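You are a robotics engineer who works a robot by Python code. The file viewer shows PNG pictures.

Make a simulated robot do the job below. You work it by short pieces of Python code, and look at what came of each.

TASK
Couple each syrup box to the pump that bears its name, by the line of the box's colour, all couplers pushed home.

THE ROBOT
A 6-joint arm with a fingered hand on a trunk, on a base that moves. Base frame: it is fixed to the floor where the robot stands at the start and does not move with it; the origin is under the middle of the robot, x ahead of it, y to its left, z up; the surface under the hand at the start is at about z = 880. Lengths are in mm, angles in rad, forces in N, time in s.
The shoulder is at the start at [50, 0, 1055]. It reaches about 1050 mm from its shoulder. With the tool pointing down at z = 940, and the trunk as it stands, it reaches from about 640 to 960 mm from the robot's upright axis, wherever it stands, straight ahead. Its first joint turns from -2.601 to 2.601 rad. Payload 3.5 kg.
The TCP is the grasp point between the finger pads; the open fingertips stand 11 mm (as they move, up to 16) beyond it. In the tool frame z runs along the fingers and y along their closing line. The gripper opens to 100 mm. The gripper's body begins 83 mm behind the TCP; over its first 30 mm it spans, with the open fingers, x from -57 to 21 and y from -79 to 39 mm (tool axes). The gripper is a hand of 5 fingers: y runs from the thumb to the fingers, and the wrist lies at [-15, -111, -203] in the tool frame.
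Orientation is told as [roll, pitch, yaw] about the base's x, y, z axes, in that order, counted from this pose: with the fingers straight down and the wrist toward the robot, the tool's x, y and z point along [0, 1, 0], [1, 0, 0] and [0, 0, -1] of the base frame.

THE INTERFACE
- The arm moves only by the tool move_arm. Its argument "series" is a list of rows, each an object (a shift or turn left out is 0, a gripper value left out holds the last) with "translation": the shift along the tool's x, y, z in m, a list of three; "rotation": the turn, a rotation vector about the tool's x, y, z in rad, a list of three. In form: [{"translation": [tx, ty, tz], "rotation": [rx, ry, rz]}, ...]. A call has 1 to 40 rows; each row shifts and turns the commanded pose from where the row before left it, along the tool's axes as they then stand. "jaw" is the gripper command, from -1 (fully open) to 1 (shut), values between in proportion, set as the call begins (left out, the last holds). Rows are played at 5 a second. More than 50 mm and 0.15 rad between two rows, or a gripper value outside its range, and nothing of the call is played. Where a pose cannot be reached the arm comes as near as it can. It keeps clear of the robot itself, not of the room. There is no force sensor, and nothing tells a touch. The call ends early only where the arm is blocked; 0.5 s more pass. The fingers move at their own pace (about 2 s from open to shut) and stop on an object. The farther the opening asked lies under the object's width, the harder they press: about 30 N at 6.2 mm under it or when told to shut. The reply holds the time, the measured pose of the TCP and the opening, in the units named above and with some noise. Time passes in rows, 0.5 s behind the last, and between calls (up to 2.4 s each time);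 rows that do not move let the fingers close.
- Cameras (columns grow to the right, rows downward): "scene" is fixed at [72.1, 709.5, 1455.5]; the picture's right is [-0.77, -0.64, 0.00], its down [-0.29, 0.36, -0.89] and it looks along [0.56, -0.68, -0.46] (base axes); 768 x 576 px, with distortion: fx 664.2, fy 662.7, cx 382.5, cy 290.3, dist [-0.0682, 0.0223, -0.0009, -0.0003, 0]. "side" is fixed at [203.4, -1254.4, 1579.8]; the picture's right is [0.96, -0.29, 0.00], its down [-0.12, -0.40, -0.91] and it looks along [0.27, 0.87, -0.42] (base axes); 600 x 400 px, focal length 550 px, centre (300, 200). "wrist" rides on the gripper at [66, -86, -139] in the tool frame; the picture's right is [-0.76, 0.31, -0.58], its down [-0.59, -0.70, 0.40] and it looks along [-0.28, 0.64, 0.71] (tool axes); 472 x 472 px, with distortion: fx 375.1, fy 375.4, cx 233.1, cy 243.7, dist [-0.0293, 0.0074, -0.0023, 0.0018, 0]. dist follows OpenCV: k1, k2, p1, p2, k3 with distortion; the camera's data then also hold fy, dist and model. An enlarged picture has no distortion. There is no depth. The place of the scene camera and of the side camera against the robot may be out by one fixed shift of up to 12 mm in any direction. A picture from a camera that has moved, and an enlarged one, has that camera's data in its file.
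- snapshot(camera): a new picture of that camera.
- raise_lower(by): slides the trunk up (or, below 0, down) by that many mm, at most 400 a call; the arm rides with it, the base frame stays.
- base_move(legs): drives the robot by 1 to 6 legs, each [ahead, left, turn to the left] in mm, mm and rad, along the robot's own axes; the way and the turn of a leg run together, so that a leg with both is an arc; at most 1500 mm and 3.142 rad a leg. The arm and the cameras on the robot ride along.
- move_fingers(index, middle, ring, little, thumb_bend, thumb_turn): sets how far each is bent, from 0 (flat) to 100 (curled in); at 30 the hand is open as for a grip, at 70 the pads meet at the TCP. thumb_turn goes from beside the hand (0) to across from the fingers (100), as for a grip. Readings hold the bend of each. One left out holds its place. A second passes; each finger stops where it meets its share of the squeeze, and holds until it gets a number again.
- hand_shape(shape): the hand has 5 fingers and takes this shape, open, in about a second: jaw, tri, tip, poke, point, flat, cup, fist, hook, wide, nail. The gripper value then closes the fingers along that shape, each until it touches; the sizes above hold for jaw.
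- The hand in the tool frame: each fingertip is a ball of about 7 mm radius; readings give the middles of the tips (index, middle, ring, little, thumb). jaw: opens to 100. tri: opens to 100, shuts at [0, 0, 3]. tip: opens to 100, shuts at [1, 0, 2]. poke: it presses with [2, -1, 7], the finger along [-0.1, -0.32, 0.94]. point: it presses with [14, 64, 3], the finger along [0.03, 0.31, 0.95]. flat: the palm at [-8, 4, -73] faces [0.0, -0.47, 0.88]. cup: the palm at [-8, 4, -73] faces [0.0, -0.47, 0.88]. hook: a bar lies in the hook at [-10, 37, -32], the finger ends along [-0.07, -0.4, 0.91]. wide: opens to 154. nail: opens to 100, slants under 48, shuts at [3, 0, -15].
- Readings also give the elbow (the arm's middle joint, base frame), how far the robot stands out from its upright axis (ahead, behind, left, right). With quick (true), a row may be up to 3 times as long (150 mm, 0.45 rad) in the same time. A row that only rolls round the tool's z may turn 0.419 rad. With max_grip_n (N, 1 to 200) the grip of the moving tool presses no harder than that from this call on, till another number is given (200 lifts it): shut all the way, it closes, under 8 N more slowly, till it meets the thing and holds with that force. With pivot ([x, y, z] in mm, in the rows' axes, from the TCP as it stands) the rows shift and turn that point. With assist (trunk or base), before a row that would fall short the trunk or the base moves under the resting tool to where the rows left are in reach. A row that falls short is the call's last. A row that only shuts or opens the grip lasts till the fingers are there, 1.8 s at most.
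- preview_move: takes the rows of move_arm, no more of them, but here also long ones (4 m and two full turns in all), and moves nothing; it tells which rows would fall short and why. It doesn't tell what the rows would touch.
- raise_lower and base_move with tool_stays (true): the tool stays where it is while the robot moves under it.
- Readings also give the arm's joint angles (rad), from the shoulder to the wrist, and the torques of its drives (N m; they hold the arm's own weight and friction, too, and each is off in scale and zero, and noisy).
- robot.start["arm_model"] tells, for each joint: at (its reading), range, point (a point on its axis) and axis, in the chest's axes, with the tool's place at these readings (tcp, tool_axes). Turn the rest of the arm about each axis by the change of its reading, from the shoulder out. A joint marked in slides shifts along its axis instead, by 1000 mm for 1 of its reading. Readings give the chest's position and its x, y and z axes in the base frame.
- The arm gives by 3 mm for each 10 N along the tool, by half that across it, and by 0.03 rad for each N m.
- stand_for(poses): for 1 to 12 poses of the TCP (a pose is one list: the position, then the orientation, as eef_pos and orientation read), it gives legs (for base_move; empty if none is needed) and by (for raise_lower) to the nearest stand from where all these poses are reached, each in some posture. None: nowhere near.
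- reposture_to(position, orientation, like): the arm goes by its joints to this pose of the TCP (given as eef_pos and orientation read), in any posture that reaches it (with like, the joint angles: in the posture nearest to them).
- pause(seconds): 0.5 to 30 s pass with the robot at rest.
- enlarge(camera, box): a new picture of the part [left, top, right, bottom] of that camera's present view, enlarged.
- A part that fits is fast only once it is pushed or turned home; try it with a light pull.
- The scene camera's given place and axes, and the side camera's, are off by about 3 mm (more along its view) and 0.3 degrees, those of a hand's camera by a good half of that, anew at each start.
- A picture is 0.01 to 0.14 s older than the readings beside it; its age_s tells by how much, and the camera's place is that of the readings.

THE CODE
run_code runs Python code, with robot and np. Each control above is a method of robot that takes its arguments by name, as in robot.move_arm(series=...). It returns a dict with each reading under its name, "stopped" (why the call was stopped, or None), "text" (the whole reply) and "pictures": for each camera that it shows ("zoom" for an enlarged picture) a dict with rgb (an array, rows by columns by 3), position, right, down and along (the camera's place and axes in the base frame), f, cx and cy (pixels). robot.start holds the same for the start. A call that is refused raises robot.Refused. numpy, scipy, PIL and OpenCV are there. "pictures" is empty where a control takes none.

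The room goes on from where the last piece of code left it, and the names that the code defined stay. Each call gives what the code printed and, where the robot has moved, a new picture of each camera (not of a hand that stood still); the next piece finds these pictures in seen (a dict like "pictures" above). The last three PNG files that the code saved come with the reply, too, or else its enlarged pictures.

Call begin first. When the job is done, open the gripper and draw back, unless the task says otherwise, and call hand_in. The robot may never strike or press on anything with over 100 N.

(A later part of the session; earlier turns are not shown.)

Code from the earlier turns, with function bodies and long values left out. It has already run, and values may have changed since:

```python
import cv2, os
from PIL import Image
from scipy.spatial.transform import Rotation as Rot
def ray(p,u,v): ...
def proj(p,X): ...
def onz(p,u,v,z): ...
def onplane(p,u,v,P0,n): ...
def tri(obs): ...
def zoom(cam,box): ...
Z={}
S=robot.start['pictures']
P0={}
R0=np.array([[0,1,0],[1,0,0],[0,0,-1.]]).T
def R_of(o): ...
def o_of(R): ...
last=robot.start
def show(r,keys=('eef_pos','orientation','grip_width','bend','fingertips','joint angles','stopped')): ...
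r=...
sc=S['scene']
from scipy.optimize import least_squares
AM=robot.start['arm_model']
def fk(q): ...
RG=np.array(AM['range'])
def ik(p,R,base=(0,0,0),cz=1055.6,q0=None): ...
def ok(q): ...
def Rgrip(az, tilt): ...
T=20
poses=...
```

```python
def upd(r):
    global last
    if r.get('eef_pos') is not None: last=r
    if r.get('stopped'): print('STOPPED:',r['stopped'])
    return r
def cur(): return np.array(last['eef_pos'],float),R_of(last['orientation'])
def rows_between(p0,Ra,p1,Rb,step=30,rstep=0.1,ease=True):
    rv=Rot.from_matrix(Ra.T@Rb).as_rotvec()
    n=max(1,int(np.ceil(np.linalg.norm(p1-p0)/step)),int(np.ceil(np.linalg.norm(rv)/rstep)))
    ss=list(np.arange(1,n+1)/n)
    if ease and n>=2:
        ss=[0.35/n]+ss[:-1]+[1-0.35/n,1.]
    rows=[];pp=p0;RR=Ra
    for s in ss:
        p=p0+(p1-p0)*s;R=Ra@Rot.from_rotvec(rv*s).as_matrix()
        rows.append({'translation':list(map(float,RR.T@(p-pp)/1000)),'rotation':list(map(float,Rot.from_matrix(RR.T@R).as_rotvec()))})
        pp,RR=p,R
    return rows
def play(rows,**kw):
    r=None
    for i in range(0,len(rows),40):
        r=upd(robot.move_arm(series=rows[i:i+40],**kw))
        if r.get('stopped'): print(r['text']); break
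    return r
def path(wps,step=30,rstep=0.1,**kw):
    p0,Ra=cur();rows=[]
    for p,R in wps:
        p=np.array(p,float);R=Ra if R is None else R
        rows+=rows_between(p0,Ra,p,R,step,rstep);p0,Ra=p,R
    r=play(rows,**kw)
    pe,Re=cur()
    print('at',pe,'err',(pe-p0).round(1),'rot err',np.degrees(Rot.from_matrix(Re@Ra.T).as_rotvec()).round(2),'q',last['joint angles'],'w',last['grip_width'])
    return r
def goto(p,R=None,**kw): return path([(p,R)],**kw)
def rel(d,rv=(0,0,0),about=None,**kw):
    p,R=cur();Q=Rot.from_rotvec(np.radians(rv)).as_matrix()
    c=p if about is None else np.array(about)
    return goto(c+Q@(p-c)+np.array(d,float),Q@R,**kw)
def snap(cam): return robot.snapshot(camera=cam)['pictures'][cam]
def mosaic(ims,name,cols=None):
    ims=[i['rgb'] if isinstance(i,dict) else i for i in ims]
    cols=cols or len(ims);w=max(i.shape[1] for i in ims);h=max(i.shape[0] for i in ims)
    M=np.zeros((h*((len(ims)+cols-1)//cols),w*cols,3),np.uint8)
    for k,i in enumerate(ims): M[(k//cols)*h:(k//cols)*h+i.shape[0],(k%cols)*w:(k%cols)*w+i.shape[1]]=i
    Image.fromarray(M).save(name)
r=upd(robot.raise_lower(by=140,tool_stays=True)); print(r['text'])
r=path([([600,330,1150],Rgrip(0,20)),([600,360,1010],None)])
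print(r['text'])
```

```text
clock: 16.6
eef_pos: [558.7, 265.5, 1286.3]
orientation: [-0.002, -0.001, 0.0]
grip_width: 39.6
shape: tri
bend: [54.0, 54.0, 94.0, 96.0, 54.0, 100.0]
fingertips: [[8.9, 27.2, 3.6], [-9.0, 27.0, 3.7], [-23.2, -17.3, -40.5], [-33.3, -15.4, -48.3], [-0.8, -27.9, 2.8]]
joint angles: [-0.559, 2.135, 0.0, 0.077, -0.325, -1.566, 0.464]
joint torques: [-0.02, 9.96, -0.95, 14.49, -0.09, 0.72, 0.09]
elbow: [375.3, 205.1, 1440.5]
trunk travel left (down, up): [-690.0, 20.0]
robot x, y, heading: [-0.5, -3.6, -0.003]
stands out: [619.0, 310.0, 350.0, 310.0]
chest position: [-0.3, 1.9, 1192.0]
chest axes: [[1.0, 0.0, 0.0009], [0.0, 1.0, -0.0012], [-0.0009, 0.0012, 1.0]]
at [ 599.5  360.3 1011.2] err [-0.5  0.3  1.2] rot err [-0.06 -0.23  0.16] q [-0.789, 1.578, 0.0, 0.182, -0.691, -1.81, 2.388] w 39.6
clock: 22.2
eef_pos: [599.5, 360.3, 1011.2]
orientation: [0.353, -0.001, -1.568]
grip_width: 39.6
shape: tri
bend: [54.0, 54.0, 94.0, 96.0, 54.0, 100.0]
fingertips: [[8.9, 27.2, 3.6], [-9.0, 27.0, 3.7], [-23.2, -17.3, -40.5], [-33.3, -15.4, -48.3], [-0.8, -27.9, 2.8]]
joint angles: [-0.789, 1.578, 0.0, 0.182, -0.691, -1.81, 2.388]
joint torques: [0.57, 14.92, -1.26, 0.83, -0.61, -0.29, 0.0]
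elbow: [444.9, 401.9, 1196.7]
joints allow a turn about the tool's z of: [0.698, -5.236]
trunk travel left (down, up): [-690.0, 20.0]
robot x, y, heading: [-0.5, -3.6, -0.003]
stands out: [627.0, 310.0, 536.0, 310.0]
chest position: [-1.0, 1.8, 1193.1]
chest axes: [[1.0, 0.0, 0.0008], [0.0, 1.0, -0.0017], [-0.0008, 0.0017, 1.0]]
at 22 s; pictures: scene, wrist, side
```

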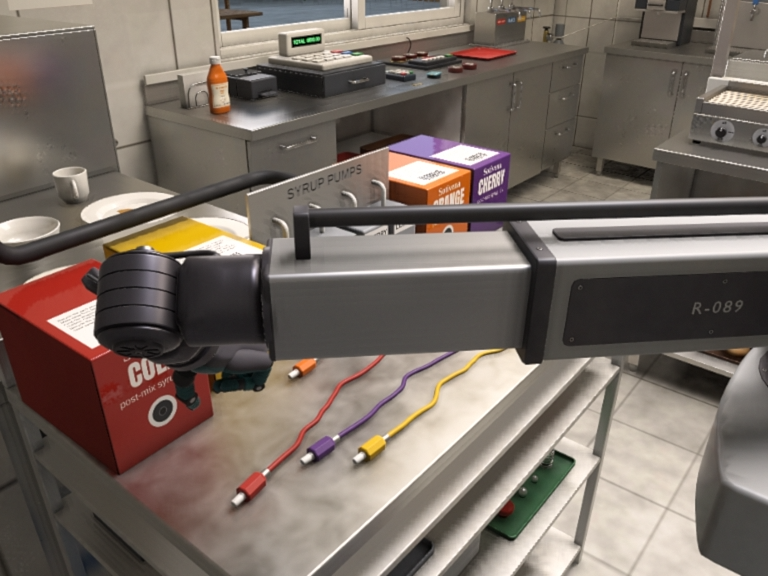

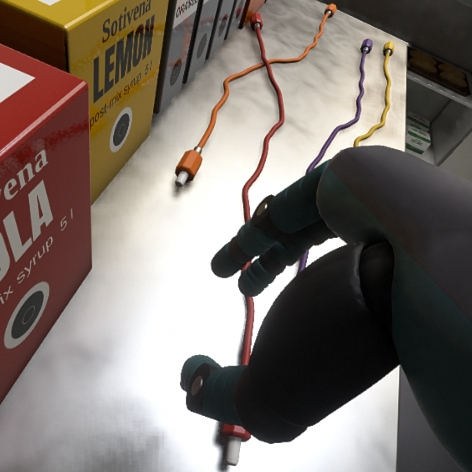

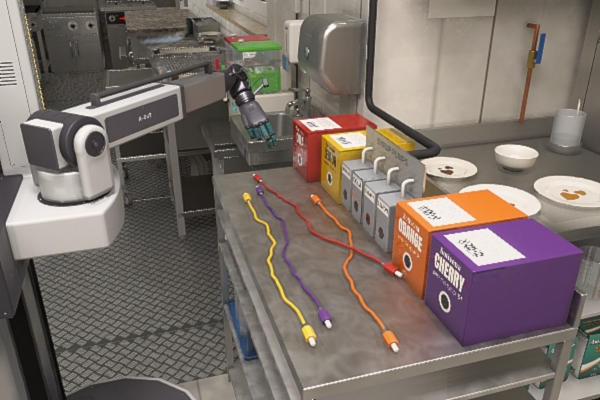

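```python
def zoom_at(cam,X,half,ref=None):
    ref=ref or (S[cam] if cam!='wrist' else snap('wrist'))
    u,v=proj(ref,X);H,W=ref['rgb'].shape[:2]
    hw=half*W/H
    u=np.clip(u,hw,W-hw);v=np.clip(v,half,H-half)
    return zoom(cam,[round(u-hw),round(v-half),round(u+hw),round(v+half)])
def mark(p,Xs,col=(0,255,0)):
    im=np.ascontiguousarray(p['rgb']).copy()
    for X in Xs:
        u,v=proj(p,X)
        if abs(u)<5000 and abs(v)<5000: cv2.drawMarker(im,(int(round(u)),int(round(v))),col,cv2.MARKER_CROSS,9,1)
    return im
ports=['bCOLA','bLEMON','pORANGE','pCOLA','pCHERRY','pLEMON','bORANGE','bCHERRY']
views=[]
def view(names,half=40):
    w=snap('wrist');d={'full':w,'pose':cur(),'z':{}}
    for n in names:
        u,v=proj(w,P0[n])
        if 15<u<457 and 15<v<457: d['z'][n]=zoom_at('wrist',P0[n],half,w)
    views.append(d);return d
goto([590,320,1000],Rgrip(75,20))
d=view(ports+['redL'])
print(d['z'].keys())
mosaic([mark(d['full'],[P0[k] for k in P0])]+[mark(z,[P0[n]]) for n,z in d['z'].items()],'v.png',3)
```

```text
at [ 589.9  320.6 1000.7] err [-0.1  0.6  0.7] rot err [ 0.18  0.25 -0.18] q [-0.572, 1.56, 0.0, 0.012, -0.335, -0.913, 1.077] w 39.6
dict_keys(['bCOLA', 'bLEMON', 'redL'])
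at 26 s; pictures: scene, wrist, side, v.png
```

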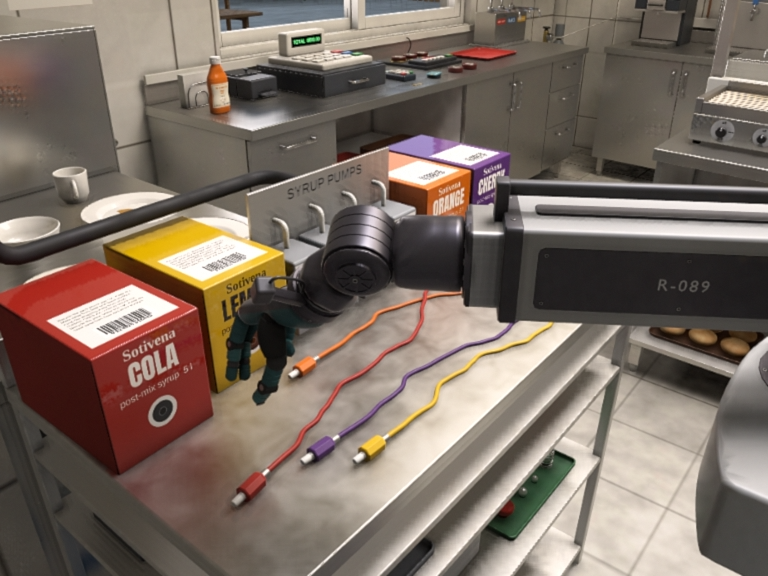

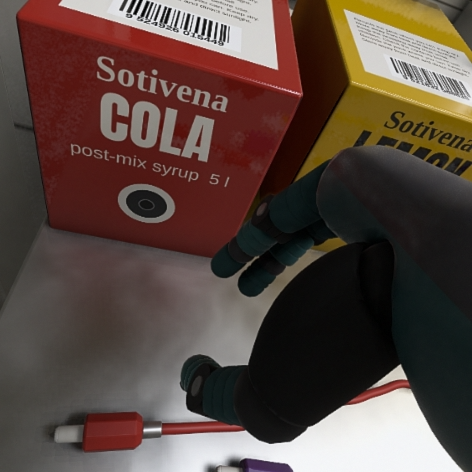

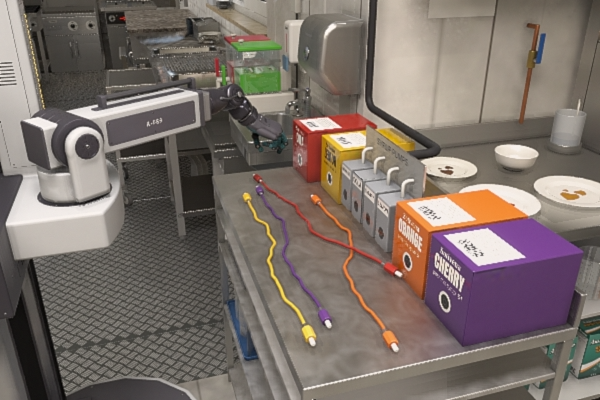

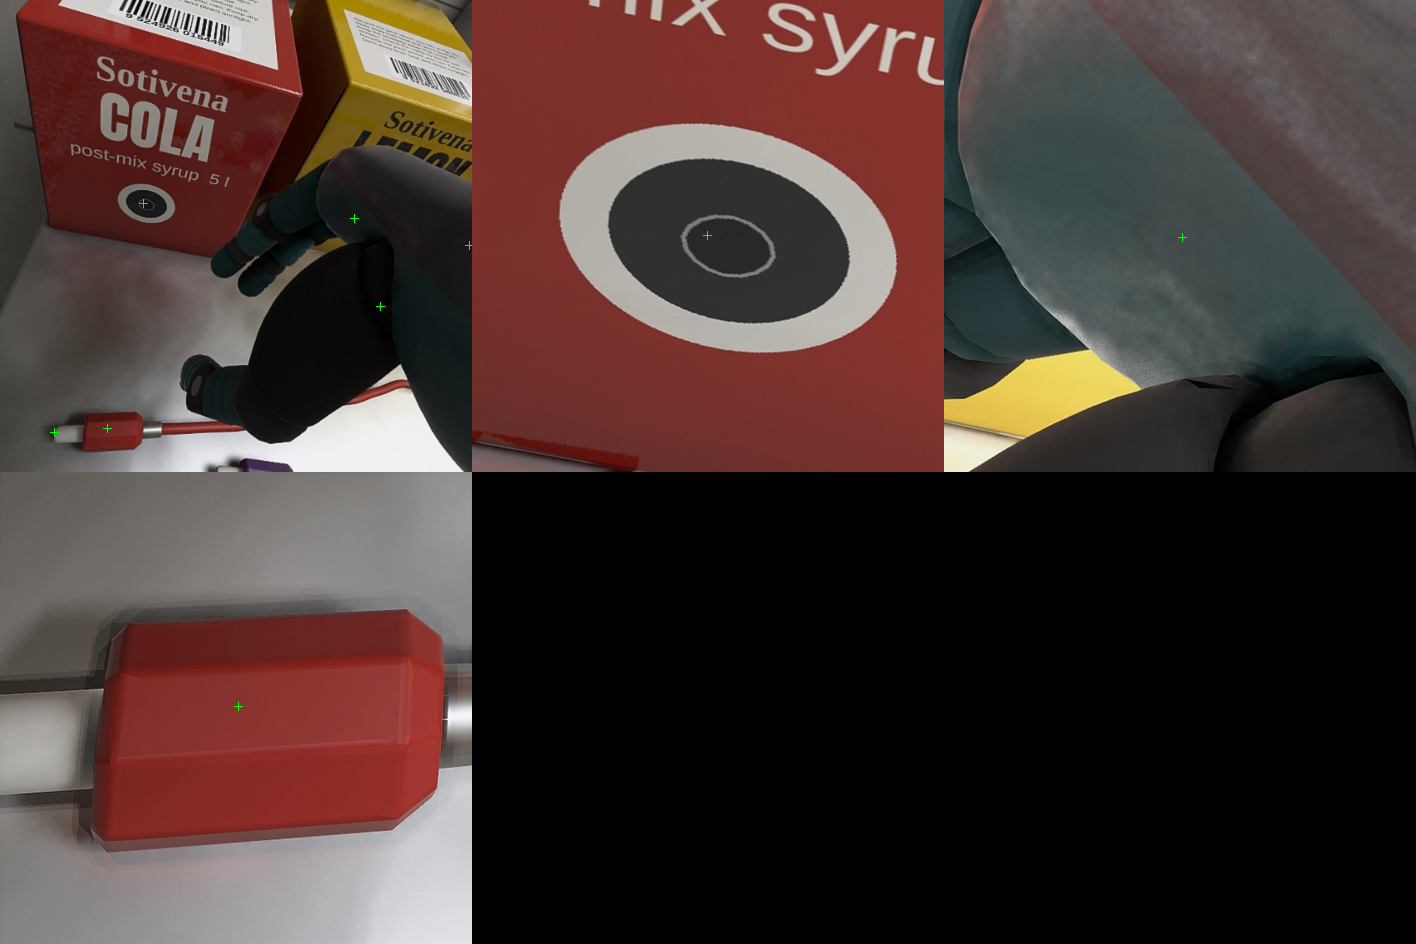

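```python
def vis(w,X):
    u,v=proj(w,X)
    if not(20<u<452 and 20<v<452): return False
    # hand mask (approx polygon)
    poly=np.array([[190,255],[260,170],[325,120],[472,150],[472,472],[230,472],[160,400],[165,340],[230,330]],np.float32)
    return cv2.pointPolygonTest(poly,(float(u),float(v)),False)<0
def view(names,half=40):
    w=snap('wrist');d={'full':w,'pose':cur(),'z':{}}
    for n in names:
        if vis(w,P0[n]) and np.linalg.norm(P0[n]-w['position'])<520: d['z'][n]=zoom_at('wrist',P0[n],half,w)
    views.append(d);print(list(d['z'].keys()));return d
del views[0]['z']['bLEMON'],views[0]['z']['redL']
seq=[([610,400,985],Rgrip(30,20)),([630,300,985],Rgrip(0,20)),([640,140,985],Rgrip(60,20)),([650,20,985],Rgrip(60,20)),([660,60,975],Rgrip(10,20)),([655,-90,985],Rgrip(55,20)),
([650,-220,985],Rgrip(60,20)),([660,-130,975],Rgrip(10,20)),([650,-370,985],Rgrip(55,20)),([660,-320,975],Rgrip(10,20)),([650,-510,985],Rgrip(50,20))]
for p,R in seq: print(ok(ik(p,R,cz=1193)),end=' ')
print()
for p,R in seq:
    goto(p,R);d=view(ports)
mosaic([mark(d['full'],[P0[k] for k in ports]) for d in views],'v.png',4)
```

```text
0.56 0.29 -0.05 -0.07 0.21 -0.01 0.17 0.12 0.47 0.31 0.51 
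at [610.7 400.1 985.4] err [0.7 0.1 0.4] rot err [-0.04 -0.28  0.01] q [-0.808, 1.534, 0.0, 0.147, -0.723, -1.447, 2.035] w 39.7
['bCOLA', 'bLEMON', 'pORANGE']
at [629.8 299.1 984.7] err [-0.2 -0.9 -0.3] rot err [ 0.11  0.06 -0.13] q [-0.688, 1.536, 0.0, 0.164, -0.696, -1.717, 2.337] w 39.7
['bLEMON', 'pORANGE', 'pCOLA']
at [640.1 163.8 984.7] err [ 0.1 23.8 -0.3] rot err [-0.24  0.16 -8.1 ] q [-0.351, 1.524, 0.0, 0.003, -0.469, -0.953, 1.295] w 39.7
['bLEMON']
at [643.7 153.9 984.2] err [ -6.3 133.9  -0.8] rot err [ 0.11  0.48 -7.64] q [-0.326, 1.525, 0.0, 0.003, -0.442, -0.941, 1.253] w 39.7
['bLEMON']
at [659.5  59.8 977.9] err [-0.5 -0.2  2.9] rot err [-0.52  0.32  0.01] q [-0.297, 1.515, 0.0, 0.054, -0.71, -1.335, 1.916] w 39.7
['pORANGE', 'pCOLA', 'pCHERRY', 'pLEMON', 'bORANGE']
at [661.7 -12.9 979.2] err [ 6.7 77.1 -5.8] rot err [ -0.33   0.01 -22.7 ] q [-0.075, 1.513, 0.0, 0.003, -0.515, -0.972, 1.372] w 39.7
['pCOLA', 'pCHERRY']
at [661.7 -24.8 979.8] err [ 11.7 195.2  -5.2] rot err [ -0.3    0.36 -26.38] q [-0.045, 1.515, 0.0, 0.003, -0.48, -0.949, 1.312] w 39.7
['pCOLA', 'pCHERRY']
at [ 660.7 -128.2  973.3] err [ 0.7  1.8 -1.7] rot err [ 0.41 -0.04  0.24] q [0.072, 1.506, 0.0, 0.031, -0.613, -1.091, 1.613] w 39.7
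['pCHERRY', 'pLEMON', 'bORANGE', 'bCHERRY']
at [ 648.4 -373.9  987.9] err [-1.6 -3.9  2.9] rot err [-0.28 -0.09 -0.35] q [0.686, 1.538, 0.0, 0.115, 0.403, -0.918, -0.099] w 39.7
['bORANGE']
at [ 660.1 -317.9  974.7] err [ 0.1  2.1 -0.3] rot err [ 0.29 -0.    0.24] q [0.414, 1.511, 0.0, 0.077, -0.449, -0.922, 1.264] w 39.7
['bORANGE', 'bCHERRY']
at [ 650.4 -509.9  984.6] err [ 0.4  0.1 -0.4] rot err [-0.25  0.06 -0.11] q [0.824, 1.539, 0.0, 0.202, 0.435, -0.942, -0.157] w 39.7
['bCHERRY']
at 48 s; pictures: scene, wrist, side, v.png
```

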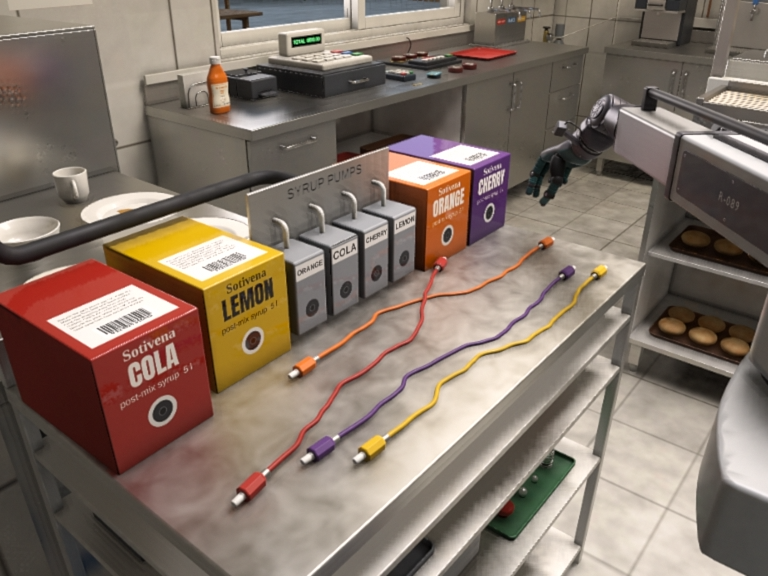

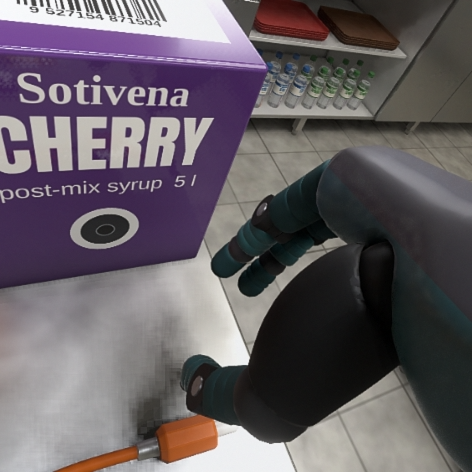

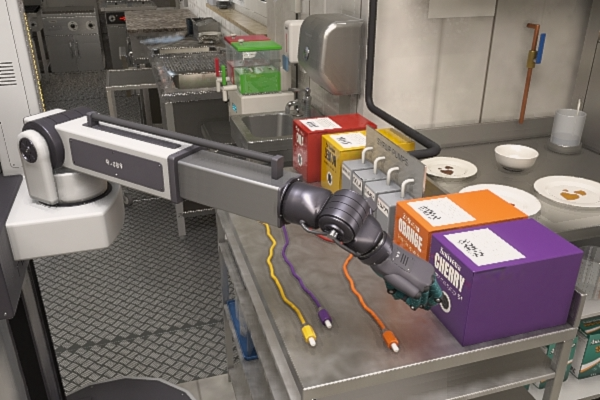

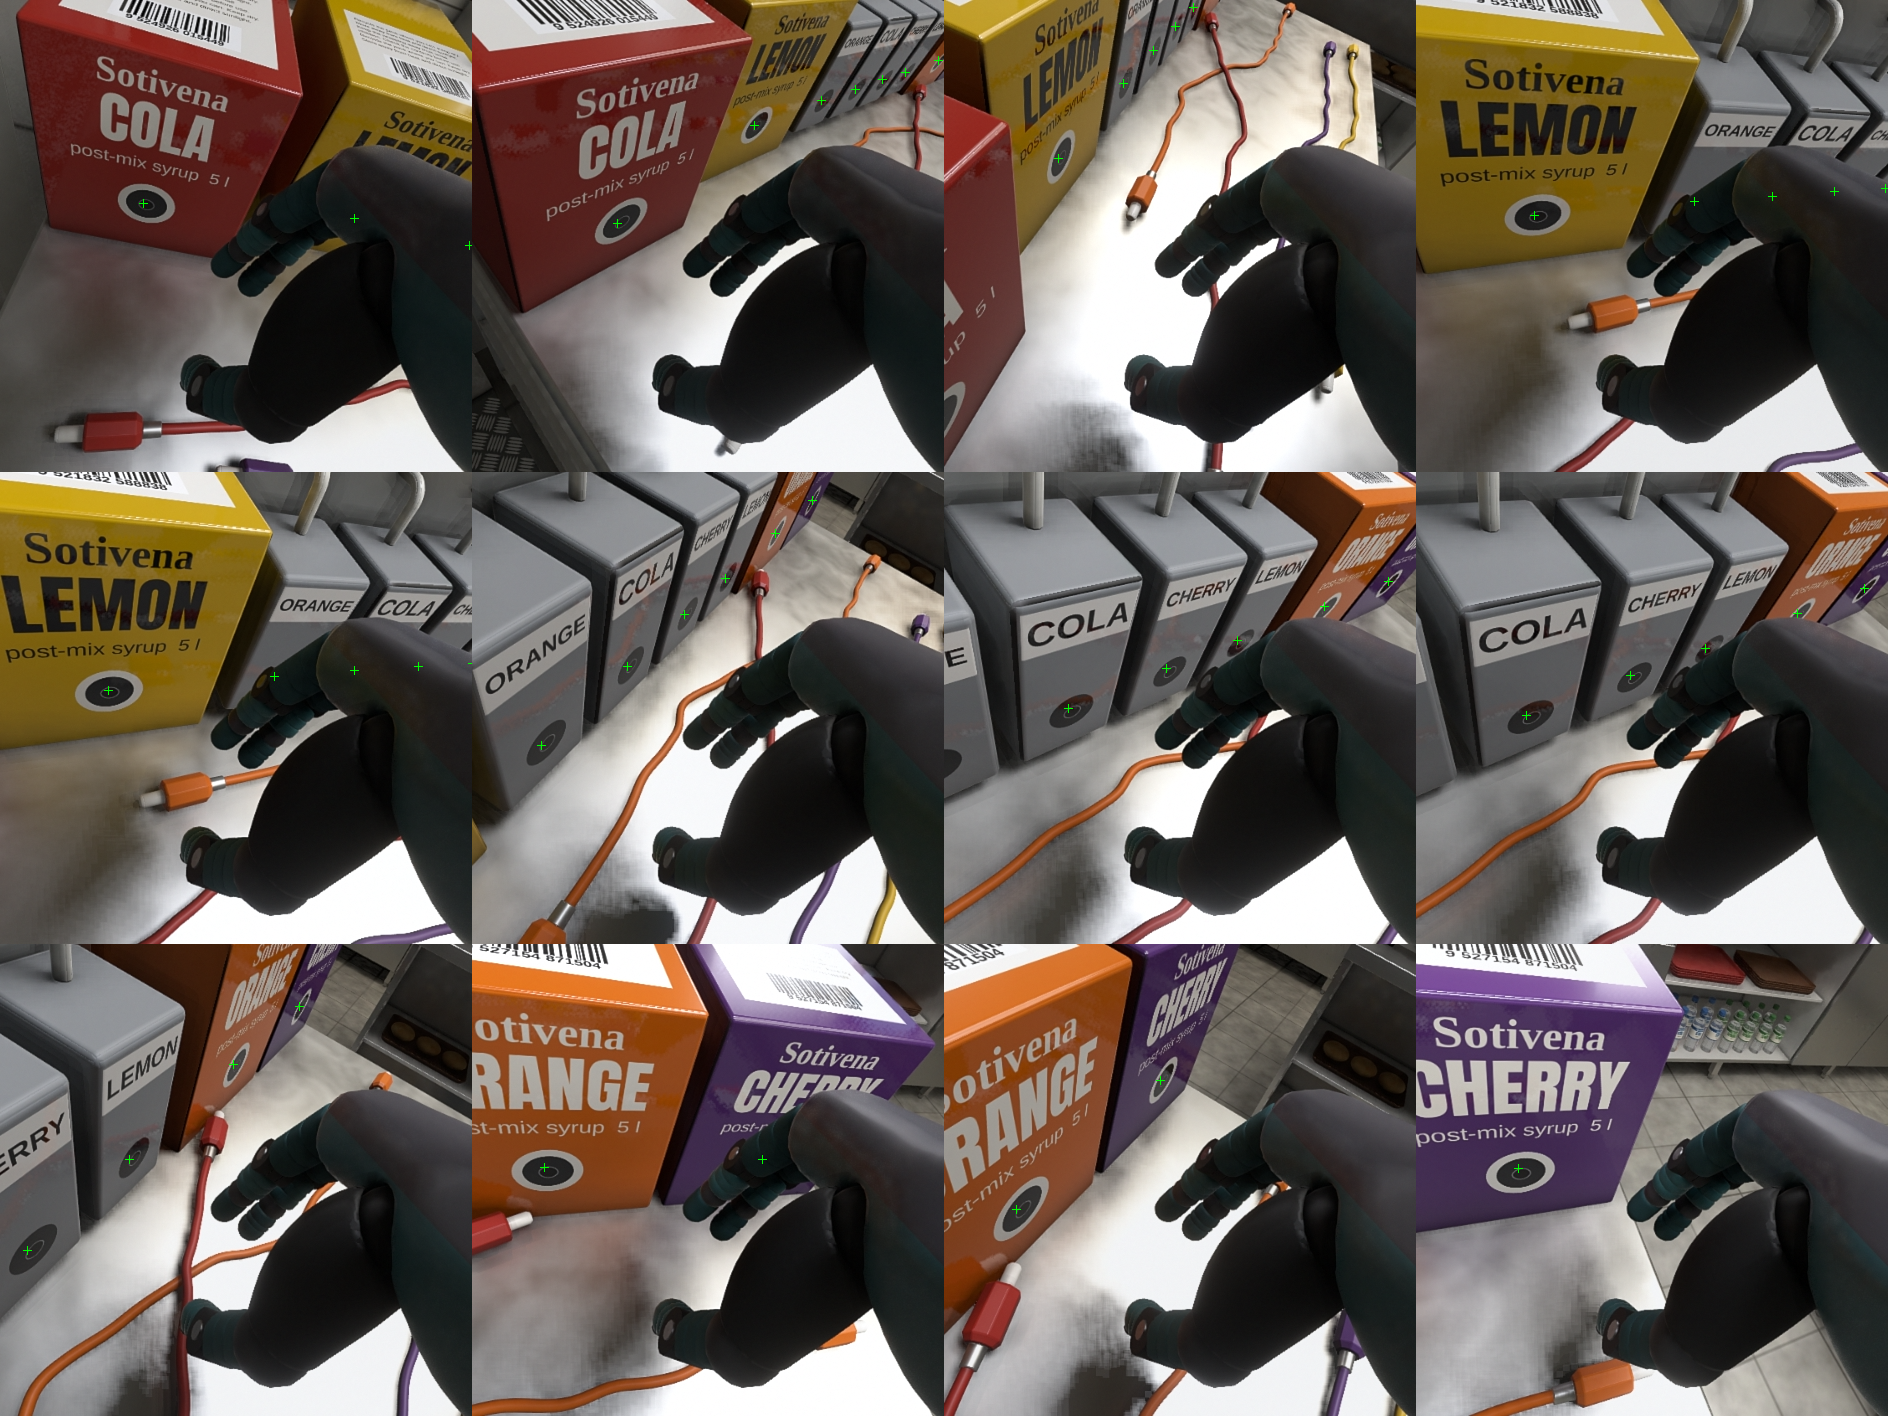

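```python
def state():
    b=last['robot x, y, heading'];return (b[0]+0.5,b[1]+3.6,b[2]+0.003),last['chest position'][2]
def reach(wps,verbose=False):
    base,cz=state();p0,Ra=cur();q=last['joint angles'];m=9
    for p,R in wps:
        p=np.array(p,float);R=Ra if R is None else R
        rv=Rot.from_matrix(Ra.T@R).as_rotvec();n=max(1,int(np.linalg.norm(p-p0)/60),int(np.linalg.norm(rv)/0.25))
        for s in np.arange(1,n+1)/n:
            q=ik(p0+(p-p0)*s,Ra@Rot.from_rotvec(rv*s).as_matrix(),base,cz,q);m=min(m,ok(q))
            if verbose: print(q.round(2),ok(q))
        p0,Ra=p,R
    return m
_path=path
def path(wps,force=False,**kw):
    m=reach(wps)
    if m<0.015 and not force:
        reach(wps,True);raise RuntimeError(f'out of reach {m}')
    return _path(wps,**kw)
goto([600,-500,1130],Rgrip(30,20))
fixz={'scene':{},'side':{}}
for n in ports:
    fixz['scene'][n]=zoom_at('scene',P0[n],48); fixz['side'][n]=zoom_at('side',P0[n],33)
from scipy import ndimage as ndi
def rectify(p,C,half=26,res=0.1):
    g=np.arange(-half,half+res/2,res);Y,Zz=np.meshgrid(-g,-g)
    X=np.stack([np.full(Y.shape,C[0]),C[1]+Y,C[2]+Zz],-1).reshape(-1,3)
    uv=proj(p,X).reshape(len(g),len(g),2).astype(np.float32)
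    return cv2.remap(p['rgb'],uv[...,0],uv[...,1],cv2.INTER_LINEAR),g
def find_port(p,C,r0=14.5):
    C=np.array(C,float)
    im,g=rectify(p,C,30,0.2);G=ndi.gaussian_filter(im.astype(float).mean(2),1.5)
    yy,xx=np.mgrid[-90:91,-90:91]*0.2;rr=np.hypot(xx,yy)
    k=((rr>r0+0.5)&(rr<r0+3)).astype(np.float32);k/=k.sum();k2=((rr>r0-3)&(rr<r0-0.5)).astype(np.float32);k-=k2/k2.sum()
    resp=cv2.filter2D(G.astype(np.float32),-1,k);resp[:85]=resp[-85:]=-1e9;resp[:,:85]=resp[:,-85:]=-1e9
    iy,ix=np.unravel_index(resp.argmax(),resp.shape)
    pts=[]
    rs=np.arange(r0-3,r0+3,0.05)
    for a in np.arange(0,2*np.pi,0.05):
        pr=ndi.map_coordinates(G,[iy+rs*np.sin(a)/.2,ix+rs*np.cos(a)/.2],order=1);d=np.gradient(ndi.gaussian_filter1d(pr,3));j=d.argmax()
        pts.append([ix+rs[j]*np.cos(a)/.2,iy+rs[j]*np.sin(a)/.2])
    pts=np.array(pts)
    s=least_squares(lambda x:np.hypot(pts[:,0]-x[0],pts[:,1]-x[1])-x[2],[ix,iy,r0/.2],loss='cauchy',f_scale=1)
    X=C+np.array([0,30-s.x[0]*.2,30-s.x[1]*.2])
    im=im.copy();cv2.circle(im,(int(s.x[0]),int(s.x[1])),int(s.x[2]),(0,255,0),1)
    return proj(p,X),s.x[2]*.2,np.median(abs(s.fun))*.2,im
obs=[];ims=[]
for i,d in enumerate(views):
    for n,z in d['z'].items():
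        uv,rad,e,im=find_port(z,P0[n]);obs.append(('wrist',i,n,z,uv,rad,e));ims.append(im)
for c in fixz:
    for n,z in fixz[c].items():
        uv,rad,e,im=find_port(z,P0[n]);obs.append((c,-1,n,z,uv,rad,e));ims.append(im)
for k,o in enumerate(obs): print(k,o[0],o[1],o[2],o[4].round(1),round(o[5],2),round(o[6],2))
mosaic([cv2.resize(i,(180,180)) for i in ims],'v.png',9)
```

```text
at [ 600.2 -499.7 1131. ] err [0.2 0.3 1. ] rot err [-0.07 -0.1   0.07] q [0.81, 1.77, 0.0, 0.147, 0.143, -1.059, 0.33] w 39.7
0 wrist 0 bCOLA [257. 244.] 15.37 0.2
1 wrist 1 bCOLA [265.3 227.2] 15.14 0.35
2 wrist 1 bLEMON [251.9 240. ] 15.0 0.26
3 wrist 1 pORANGE [251.7 241.7] 15.27 0.05
4 wrist 2 bLEMON [257.7 231. ] 15.04 0.34
5 wrist 2 pORANGE [253.4 236.8] 15.39 0.09
6 wrist 2 pCOLA [247.4 245.8] 15.37 0.08
7 wrist 3 bLEMON [262. 243.] 15.31 0.16
8 wrist 4 bLEMON [247.5 248.1] 15.25 0.17
9 wrist 5 pORANGE [272.9 220.2] 15.33 0.06
10 wrist 5 pCOLA [260.4 233.5] 15.28 0.07
11 wrist 5 pCHERRY [258.5 236.3] 15.42 0.08
12 wrist 5 pLEMON [255.3 232. ] 15.33 0.1
13 wrist 5 bORANGE [245.8 238.2] 15.43 0.13
14 wrist 6 pCOLA [260.3 255. ] 15.48 0.07
15 wrist 6 pCHERRY [258.6 259.1] 15.58 0.07
16 wrist 7 pCOLA [268.6 249. ] 15.38 0.06
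17 wrist 7 pCHERRY [263.2 252.2] 15.45 0.06
18 wrist 8 pCHERRY [205.2 230.2] 15.54 0.04
19 wrist 8 pLEMON [268.3 229.4] 15.49 0.04
20 wrist 8 bORANGE [257.  244.7] 15.72 0.05
21 wrist 8 bCHERRY [248. 243.] 15.51 0.09
22 wrist 9 bORANGE [264.  262.4] 15.52 0.03
23 wrist 10 bORANGE [277.6 232.2] 15.59 0.06
24 wrist 10 bCHERRY [257.2 239.7] 15.45 0.08
25 wrist 11 bCHERRY [257.3 267.7] 15.49 0.04
26 scene -1 bCOLA [379.7 272.1] 14.97 0.21
27 scene -1 bLEMON [374.1 277. ] 14.9 0.19
28 scene -1 pORANGE [380.6 279.4] 14.97 0.06
29 scene -1 pCOLA [378.  278.8] 14.94 0.06
30 scene -1 pCHERRY [380.9 276.6] 14.93 0.09
31 scene -1 pLEMON [379.1 277.3] 14.92 0.08
32 scene -1 bORANGE [378.8 283. ] 14.96 0.1
33 scene -1 bCHERRY [371.5 280.4] 14.9 0.1
34 side -1 bCOLA [295.9 202.7] 15.77 0.47
35 side -1 bLEMON [294.7 201.7] 15.71 0.29
36 side -1 pORANGE [298.7 209.1] 15.27 0.3
37 side -1 pCOLA [297.4 209. ] 14.39 0.41
38 side -1 pCHERRY [295.7 206. ] 14.75 1.16
39 side -1 pLEMON [296.7 207. ] 14.79 0.33
40 side -1 bORANGE [292.8 208.4] 15.17 0.04
41 side -1 bCHERRY [295.  210.1] 15.16 0.03
at 50 s; pictures: scene, wrist, side, v.png
```

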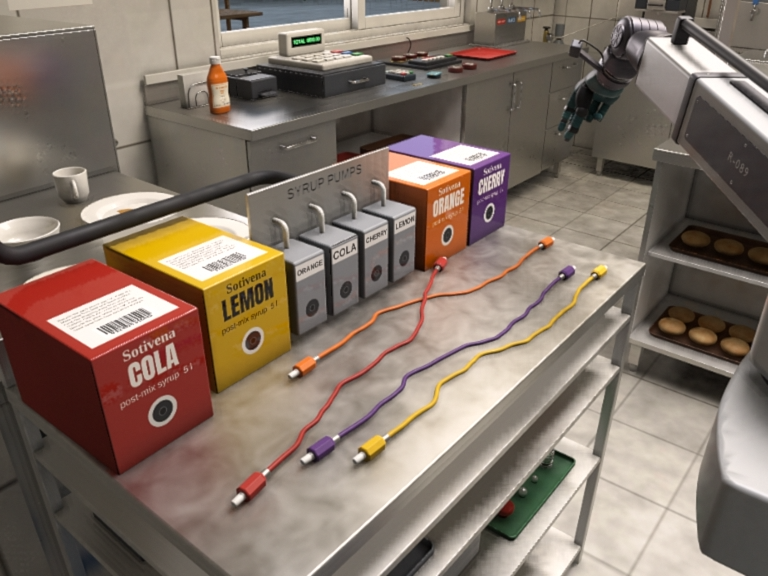

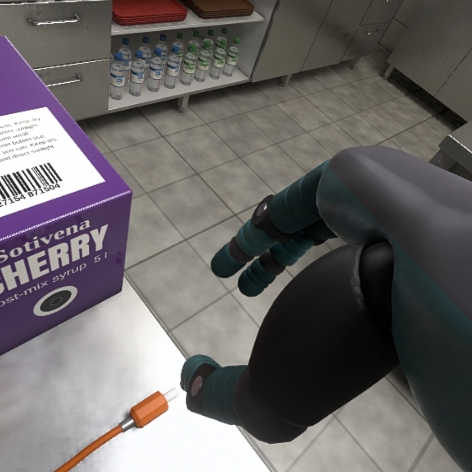

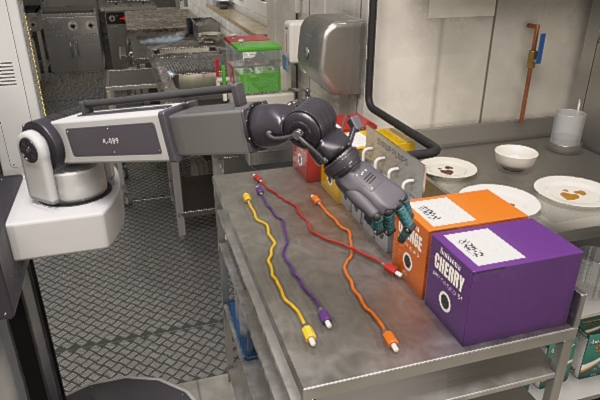

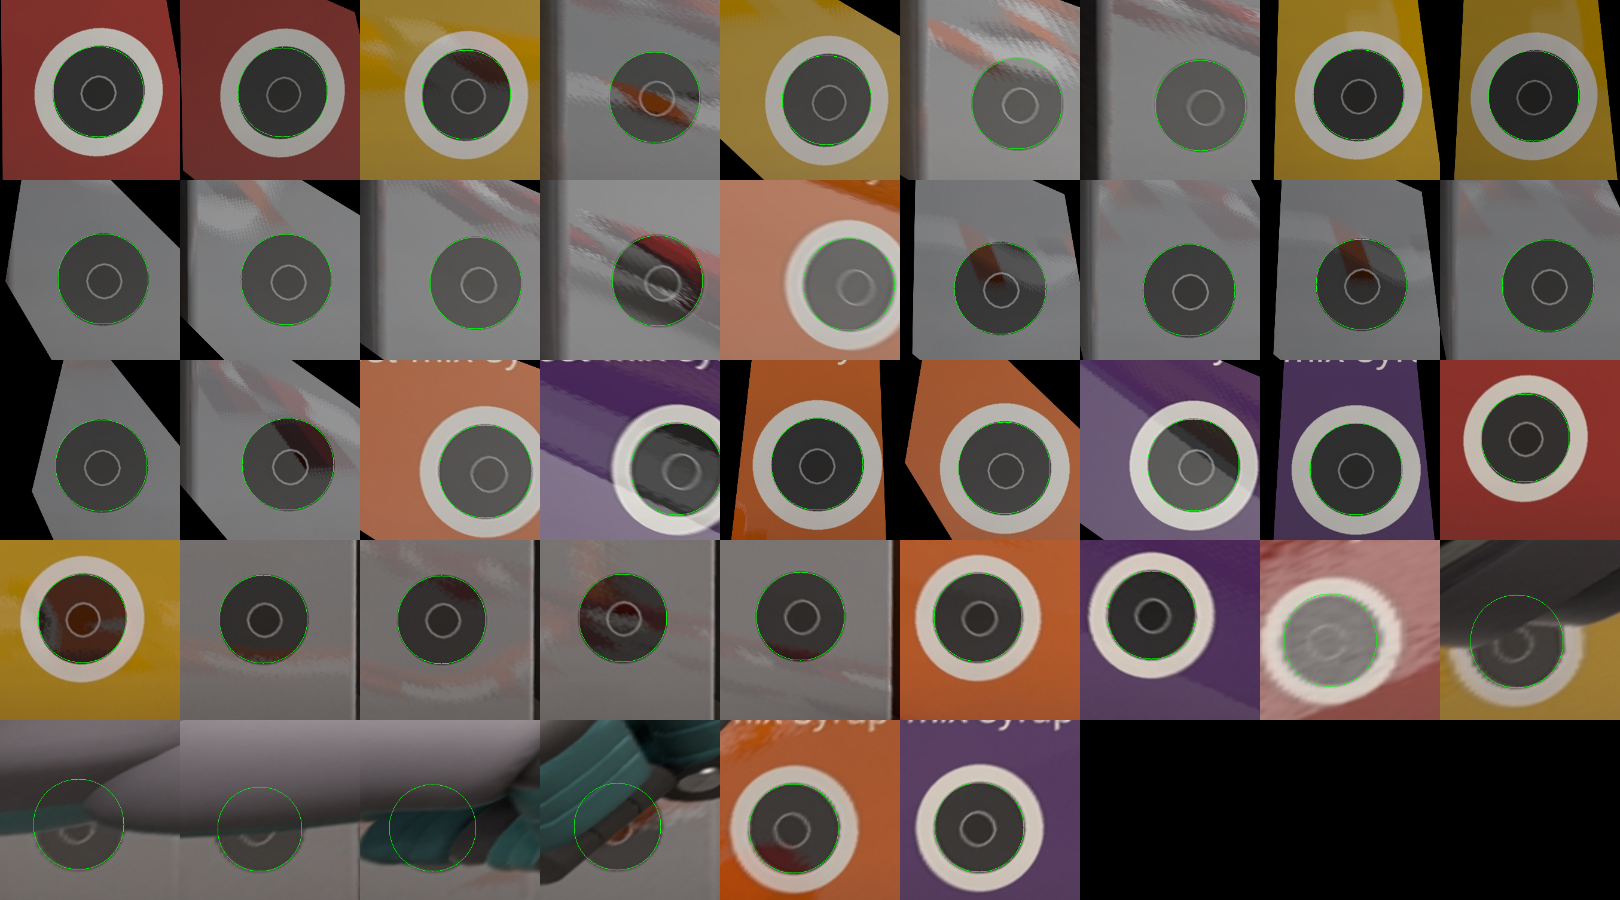

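```python
path([([620,-100,1150],Rgrip(0,20)),([620,260,1150],Rgrip(30,20)),([570,380,1120],Rgrip(90,20))])
obs=[o for o in obs if o[0]!='side'];ims=[]
for n in ports:
    z=fixz['side'][n]=zoom_at('side',P0[n],33)
    uv,rad,e,im=find_port(z,P0[n]);obs.append(('side',-1,n,z,uv,rad,e));ims.append(im);print(n,rad,e)
mosaic([cv2.resize(i,(180,180)) for i in ims],'v.png',9)
def adj(p,dt,dr,local):
    q=dict(p);M=np.stack([p['right'],p['down'],p['along']],1)
    if local: q['position']=np.array(p['position'])+M@dt;M=M@Rot.from_rotvec(dr).as_matrix()
    else: q['position']=np.array(p['position'])+dt;M=Rot.from_rotvec(dr).as_matrix()@M
    q['right'],q['down'],q['along']=M.T;return q
nv=len(views)
def unpack(x):
    return x[:24].reshape(8,3),x[24:30],x[30:36],x[36:42],x[42:45],x[45:].reshape(nv,6)
def res(x):
    P,cw,cs,cd,sh,pv=unpack(x);r=[]
    for c,i,n,z,uv,rad,e in obs:
        X=P[ports.index(n)]
        if c=='wrist': q=adj(adj(z,cw[:3],cw[3:]/1000,True),pv[i,:3],pv[i,3:]/1000,False)
        else:
            cc=cs if c=='scene' else cd;q=adj(z,cc[:3]+sh,cc[3:]/1000,False)
        dist=np.linalg.norm(X-q['position'])
        r+=list((proj(q,X)-uv)*dist/q['f']/0.2)
        if e<0.11: r.append((rad*(np.dot(X-q['position'],[1,0,0]))/np.dot(P0[n]-z['position'],[1,0,0])-15.0)/0.3*0)
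    r+=list(cw[:3]/1.7)+list(cw[3:]/3)+list(cs[:3]/3.5)+list(cs[3:]/5)+list(cd[:3]/3.5)+list(cd[3:]/5)+list(sh/7)+list(pv[:,:3].ravel()/0.7)+list(pv[:,3:].ravel()/2.5)
    return np.array(r)
x0=np.r_[np.array([P0[n] for n in ports]).ravel(),np.zeros(21+6*nv)]
s=least_squares(res,x0);P,cw,cs,cd,sh,pv=unpack(s.x)
print(s.cost,len(s.fun)-len(x0));print(P.round(1));print(cw,cs,cd,sh);print(pv.round(1))
print(np.sqrt(np.diag(np.linalg.inv(s.jac.T@s.jac)))[:45].round(1))
```

```text
at [ 569.   380.8 1121.1] err [-1.   0.8  1.1] rot err [-0.06  0.29 -0.11] q [-0.625, 1.794, 0.0, 0.038, -0.145, -1.093, 0.764] w 39.7
bCOLA 15.778318894614774 0.44273812699784687
bLEMON 15.395300713323884 0.22753510993390336
pORANGE 15.092795109848584 0.05412396314955288
pCOLA 15.101467312904365 0.05801447842873131
pCHERRY 15.115293988295916 0.043275203106276194
pLEMON 15.133856205661045 0.04028845423025871
bORANGE 15.169251387809334 0.04280401859903691
bCHERRY 15.162856190382318 0.027001984870568665
5.801238345146334 91
[[ 700.9  370.9  938.7]
 [ 739.7  188.7  938.7]
 [ 741.8   63.5  938.7]
 [ 741.8  -16.5  938.7]
 [ 741.9  -96.6  938.7]
 [ 741.9 -176.6  938.7]
 [ 742.  -316.8  938.7]
 [ 742.2 -476.8  938.7]]
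[ 0.641 -0.247  0.371  0.34  -0.036  0.264] [ 0.58  -0.696 -0.343  2.406  1.464 -4.11 ] [-0.502 -0.068  0.251  1.711 -0.547  0.111] [ 0.308 -3.057 -0.371]
[[-0.1  0.3 -0.   0.9  0.4  0.8]
 [-0.1  0.  -0.1  0.2  0.3  0.6]
 [ 0.1  0.1  0.2 -0.7 -0.6  0.1]
 [-0.1  0.2 -0.1  0.6  0.5  0.4]
 [-0.1 -0.5 -0.  -1.3  0.3 -1.1]
 [-0.2  0.3 -0.2  0.5  0.6 -1.2]
 [ 0.4 -0.6  0.4 -1.9 -1.5 -0.1]
 [ 0.1 -0.   0.1 -0.  -0.5 -0.5]
 [-0.  -0.3 -0.3  1.1  0.4  1. ]
 [-0.1  0.3 -0.1  0.9  0.5  0.7]
 [-0.2  0.5 -0.1  0.9  0.7 -0.3]
 [ 0.3 -0.3  0.3 -0.8 -1.4 -0.4]]
[0.9 0.9 1.9 0.8 0.8 1.8 0.8 0.8 1.8 0.8 0.8 1.8 0.8 0.8 1.8 0.8 0.9 1.8 0.9 0.9 1.8 1.  1.  1.9 1.  1.2 1.4 1.9 2.1 2.  3.  2.6 3.1 1.7 3.9 1.9 3.1 2.7 3.2
 2.  3.9 1.7 3.5 2.9 3.9]
at 60 s; pictures: scene, wrist, side, v.png
```

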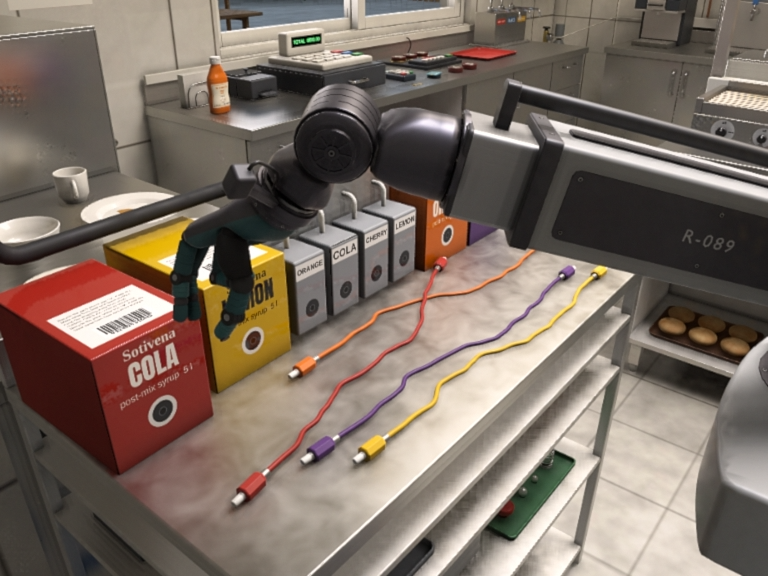

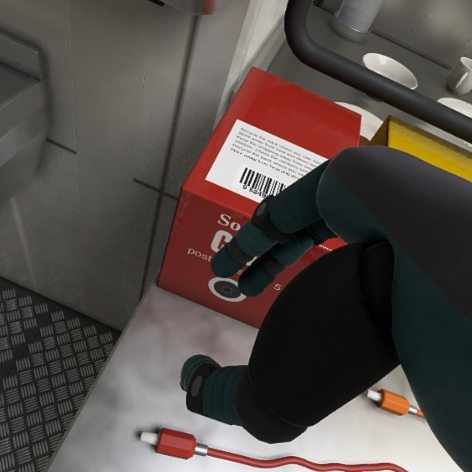

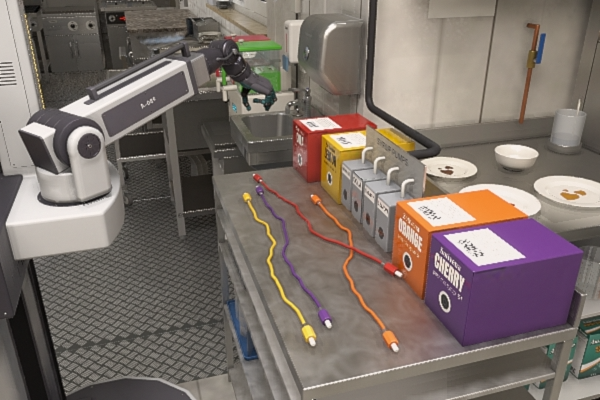

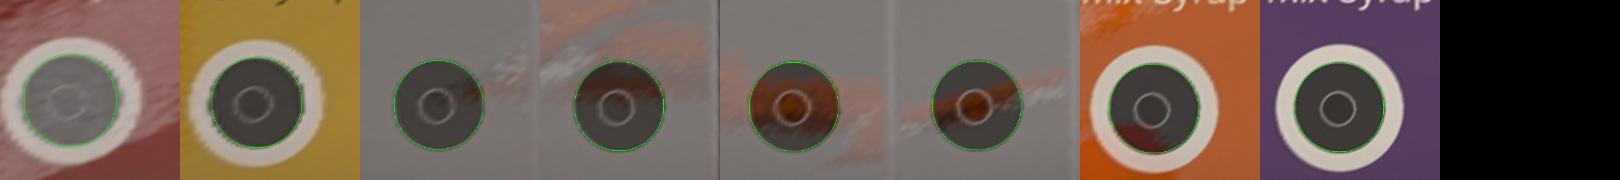

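```python
PORT={n:P[i].copy() for i,n in enumerate(ports)}
def cor(p,cam):
    if cam=='wrist': return adj(p,cw[:3],cw[3:]/1000,True)
    cc=cs if cam=='scene' else cd
    return adj(p,cc[:3]+sh,cc[3:]/1000,False)
def csnap(cam): return cor(snap(cam),cam)
SC={c:cor(S[c],c) for c in('scene','side')}
def czoom(cam,X,half,ref=None):
    ref=ref or (SC[cam] if cam!='wrist' else csnap('wrist'))
    return cor(zoom_at(cam,X,half,ref),cam)
def edge_pts(p,C,r0,yaw=0,sgn=1):
    G=ndi.gaussian_filter(p['rgb'].astype(float).mean(2),1.0);e1=np.array([-np.sin(yaw),np.cos(yaw),0]);e2=np.array([0,0,1.]);out=[]
    rs=np.arange(r0-2.2,r0+2.2,0.04)
    for a in np.arange(0,2*np.pi,0.06):
        uv=proj(p,C+np.outer(rs,np.cos(a)*e1+np.sin(a)*e2));pr=ndi.map_coordinates(G,[uv[:,1],uv[:,0]],order=1)
        out.append(uv[(sgn*np.gradient(ndi.gaussian_filter1d(pr,3))).argmax()])
    return out
YAW={}
for n in ports:
    ys=[]
    for c,i,nn,z,uv,rad,e in obs:
        if nn!=n: continue
        q=cor(z,c);C=onplane(q,*uv,PORT[n],np.array([1.,0,0]));E=edge_pts(q,C,15.3);rays=[ray(q,*x) for x in E];o=rays[0][0];D=np.array([r_[1] for r_ in rays])
        def f(x):
            nrm=np.array([np.cos(x[0]),np.sin(x[0]),0]);X=o+D*(((C-o)@nrm)/(D@nrm))[:,None];e1=np.array([-nrm[1],nrm[0],0])
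            return np.hypot((X-C)@e1-x[1],(X-C)[:,2]-x[2])-x[3]
        s_=least_squares(f,[0,0,0,15],loss='cauchy',f_scale=0.15);ys.append((c[:2],round(np.degrees(s_.x[0]),1),round(s_.x[3],2)))
    print(n,ys)
def topview(p,C,half=45,res=0.15,az=0):
    g=np.arange(-half,half,res);U,V=np.meshgrid(g,g);a=np.radians(az);e=np.array([np.cos(a),np.sin(a),0]);l=np.array([-np.sin(a),np.cos(a),0])
    X=np.array(C)+(-V)[...,None]*e+(-U)[...,None]*l
    uv=proj(p,X.reshape(-1,3)).reshape(len(g),len(g),2).astype(np.float32)
    return cv2.remap(p['rgb'],uv[...,0],uv[...,1],cv2.INTER_LINEAR)
a=czoom('scene',P0['redL'],48);b=czoom('side',P0['redL'],33);c=czoom('wrist',P0['redL'],45)
mosaic([a,b,c],'v.png',3)
```

```text
bCOLA [('wr', np.float64(1.8), np.float64(15.11)), ('wr', np.float64(1.9), np.float64(15.11)), ('sc', np.float64(2.2), np.float64(15.13)), ('si', np.float64(1.8), np.float64(15.15))]
bLEMON [('wr', np.float64(1.3), np.float64(15.17)), ('wr', np.float64(1.3), np.float64(15.26)), ('wr', np.float64(1.3), np.float64(15.13)), ('wr', np.float64(1.3), np.float64(15.06)), ('sc', np.float64(1.5), np.float64(15.12)), ('si', np.float64(1.2), np.float64(15.09))]
pORANGE [('wr', np.float64(0.1), np.float64(15.11)), ('wr', np.float64(0.1), np.float64(15.19)), ('wr', np.float64(0.2), np.float64(15.02)), ('sc', np.float64(0.3), np.float64(15.07)), ('si', np.float64(-0.2), np.float64(15.08))]
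pCOLA [('wr', np.float64(0.1), np.float64(15.21)), ('wr', np.float64(0.2), np.float64(15.0)), ('wr', np.float64(0.1), np.float64(15.21)), ('wr', np.float64(0.2), np.float64(15.13)), ('sc', np.float64(0.3), np.float64(15.03)), ('si', np.float64(-0.0), np.float64(15.04))]
pCHERRY [('wr', np.float64(0.2), np.float64(15.02)), ('wr', np.float64(0.1), np.float64(15.22)), ('wr', np.float64(0.2), np.float64(15.11)), ('wr', np.float64(0.0), np.float64(15.07)), ('sc', np.float64(0.5), np.float64(15.04)), ('si', np.float64(-0.2), np.float64(15.07))]
pLEMON [('wr', np.float64(0.1), np.float64(14.99)), ('wr', np.float64(0.1), np.float64(15.08)), ('sc', np.float64(0.3), np.float64(15.03)), ('si', np.float64(0.1), np.float64(15.04))]
bORANGE [('wr', np.float64(0.1), np.float64(15.04)), ('wr', np.float64(0.1), np.float64(15.23)), ('wr', np.float64(0.1), np.float64(15.18)), ('wr', np.float64(0.1), np.float64(15.07)), ('sc', np.float64(0.4), np.float64(15.11)), ('si', np.float64(-0.1), np.float64(15.09))]
bCHERRY [('wr', np.float64(0.0), np.float64(15.21)), ('wr', np.float64(0.1), np.float64(15.08)), ('wr', np.float64(0.0), np.float64(15.19)), ('sc', np.float64(0.3), np.float64(15.07)), ('si', np.float64(-0.1), np.float64(15.1))]
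at 60 s; pictures: none, as the robot has not moved
```

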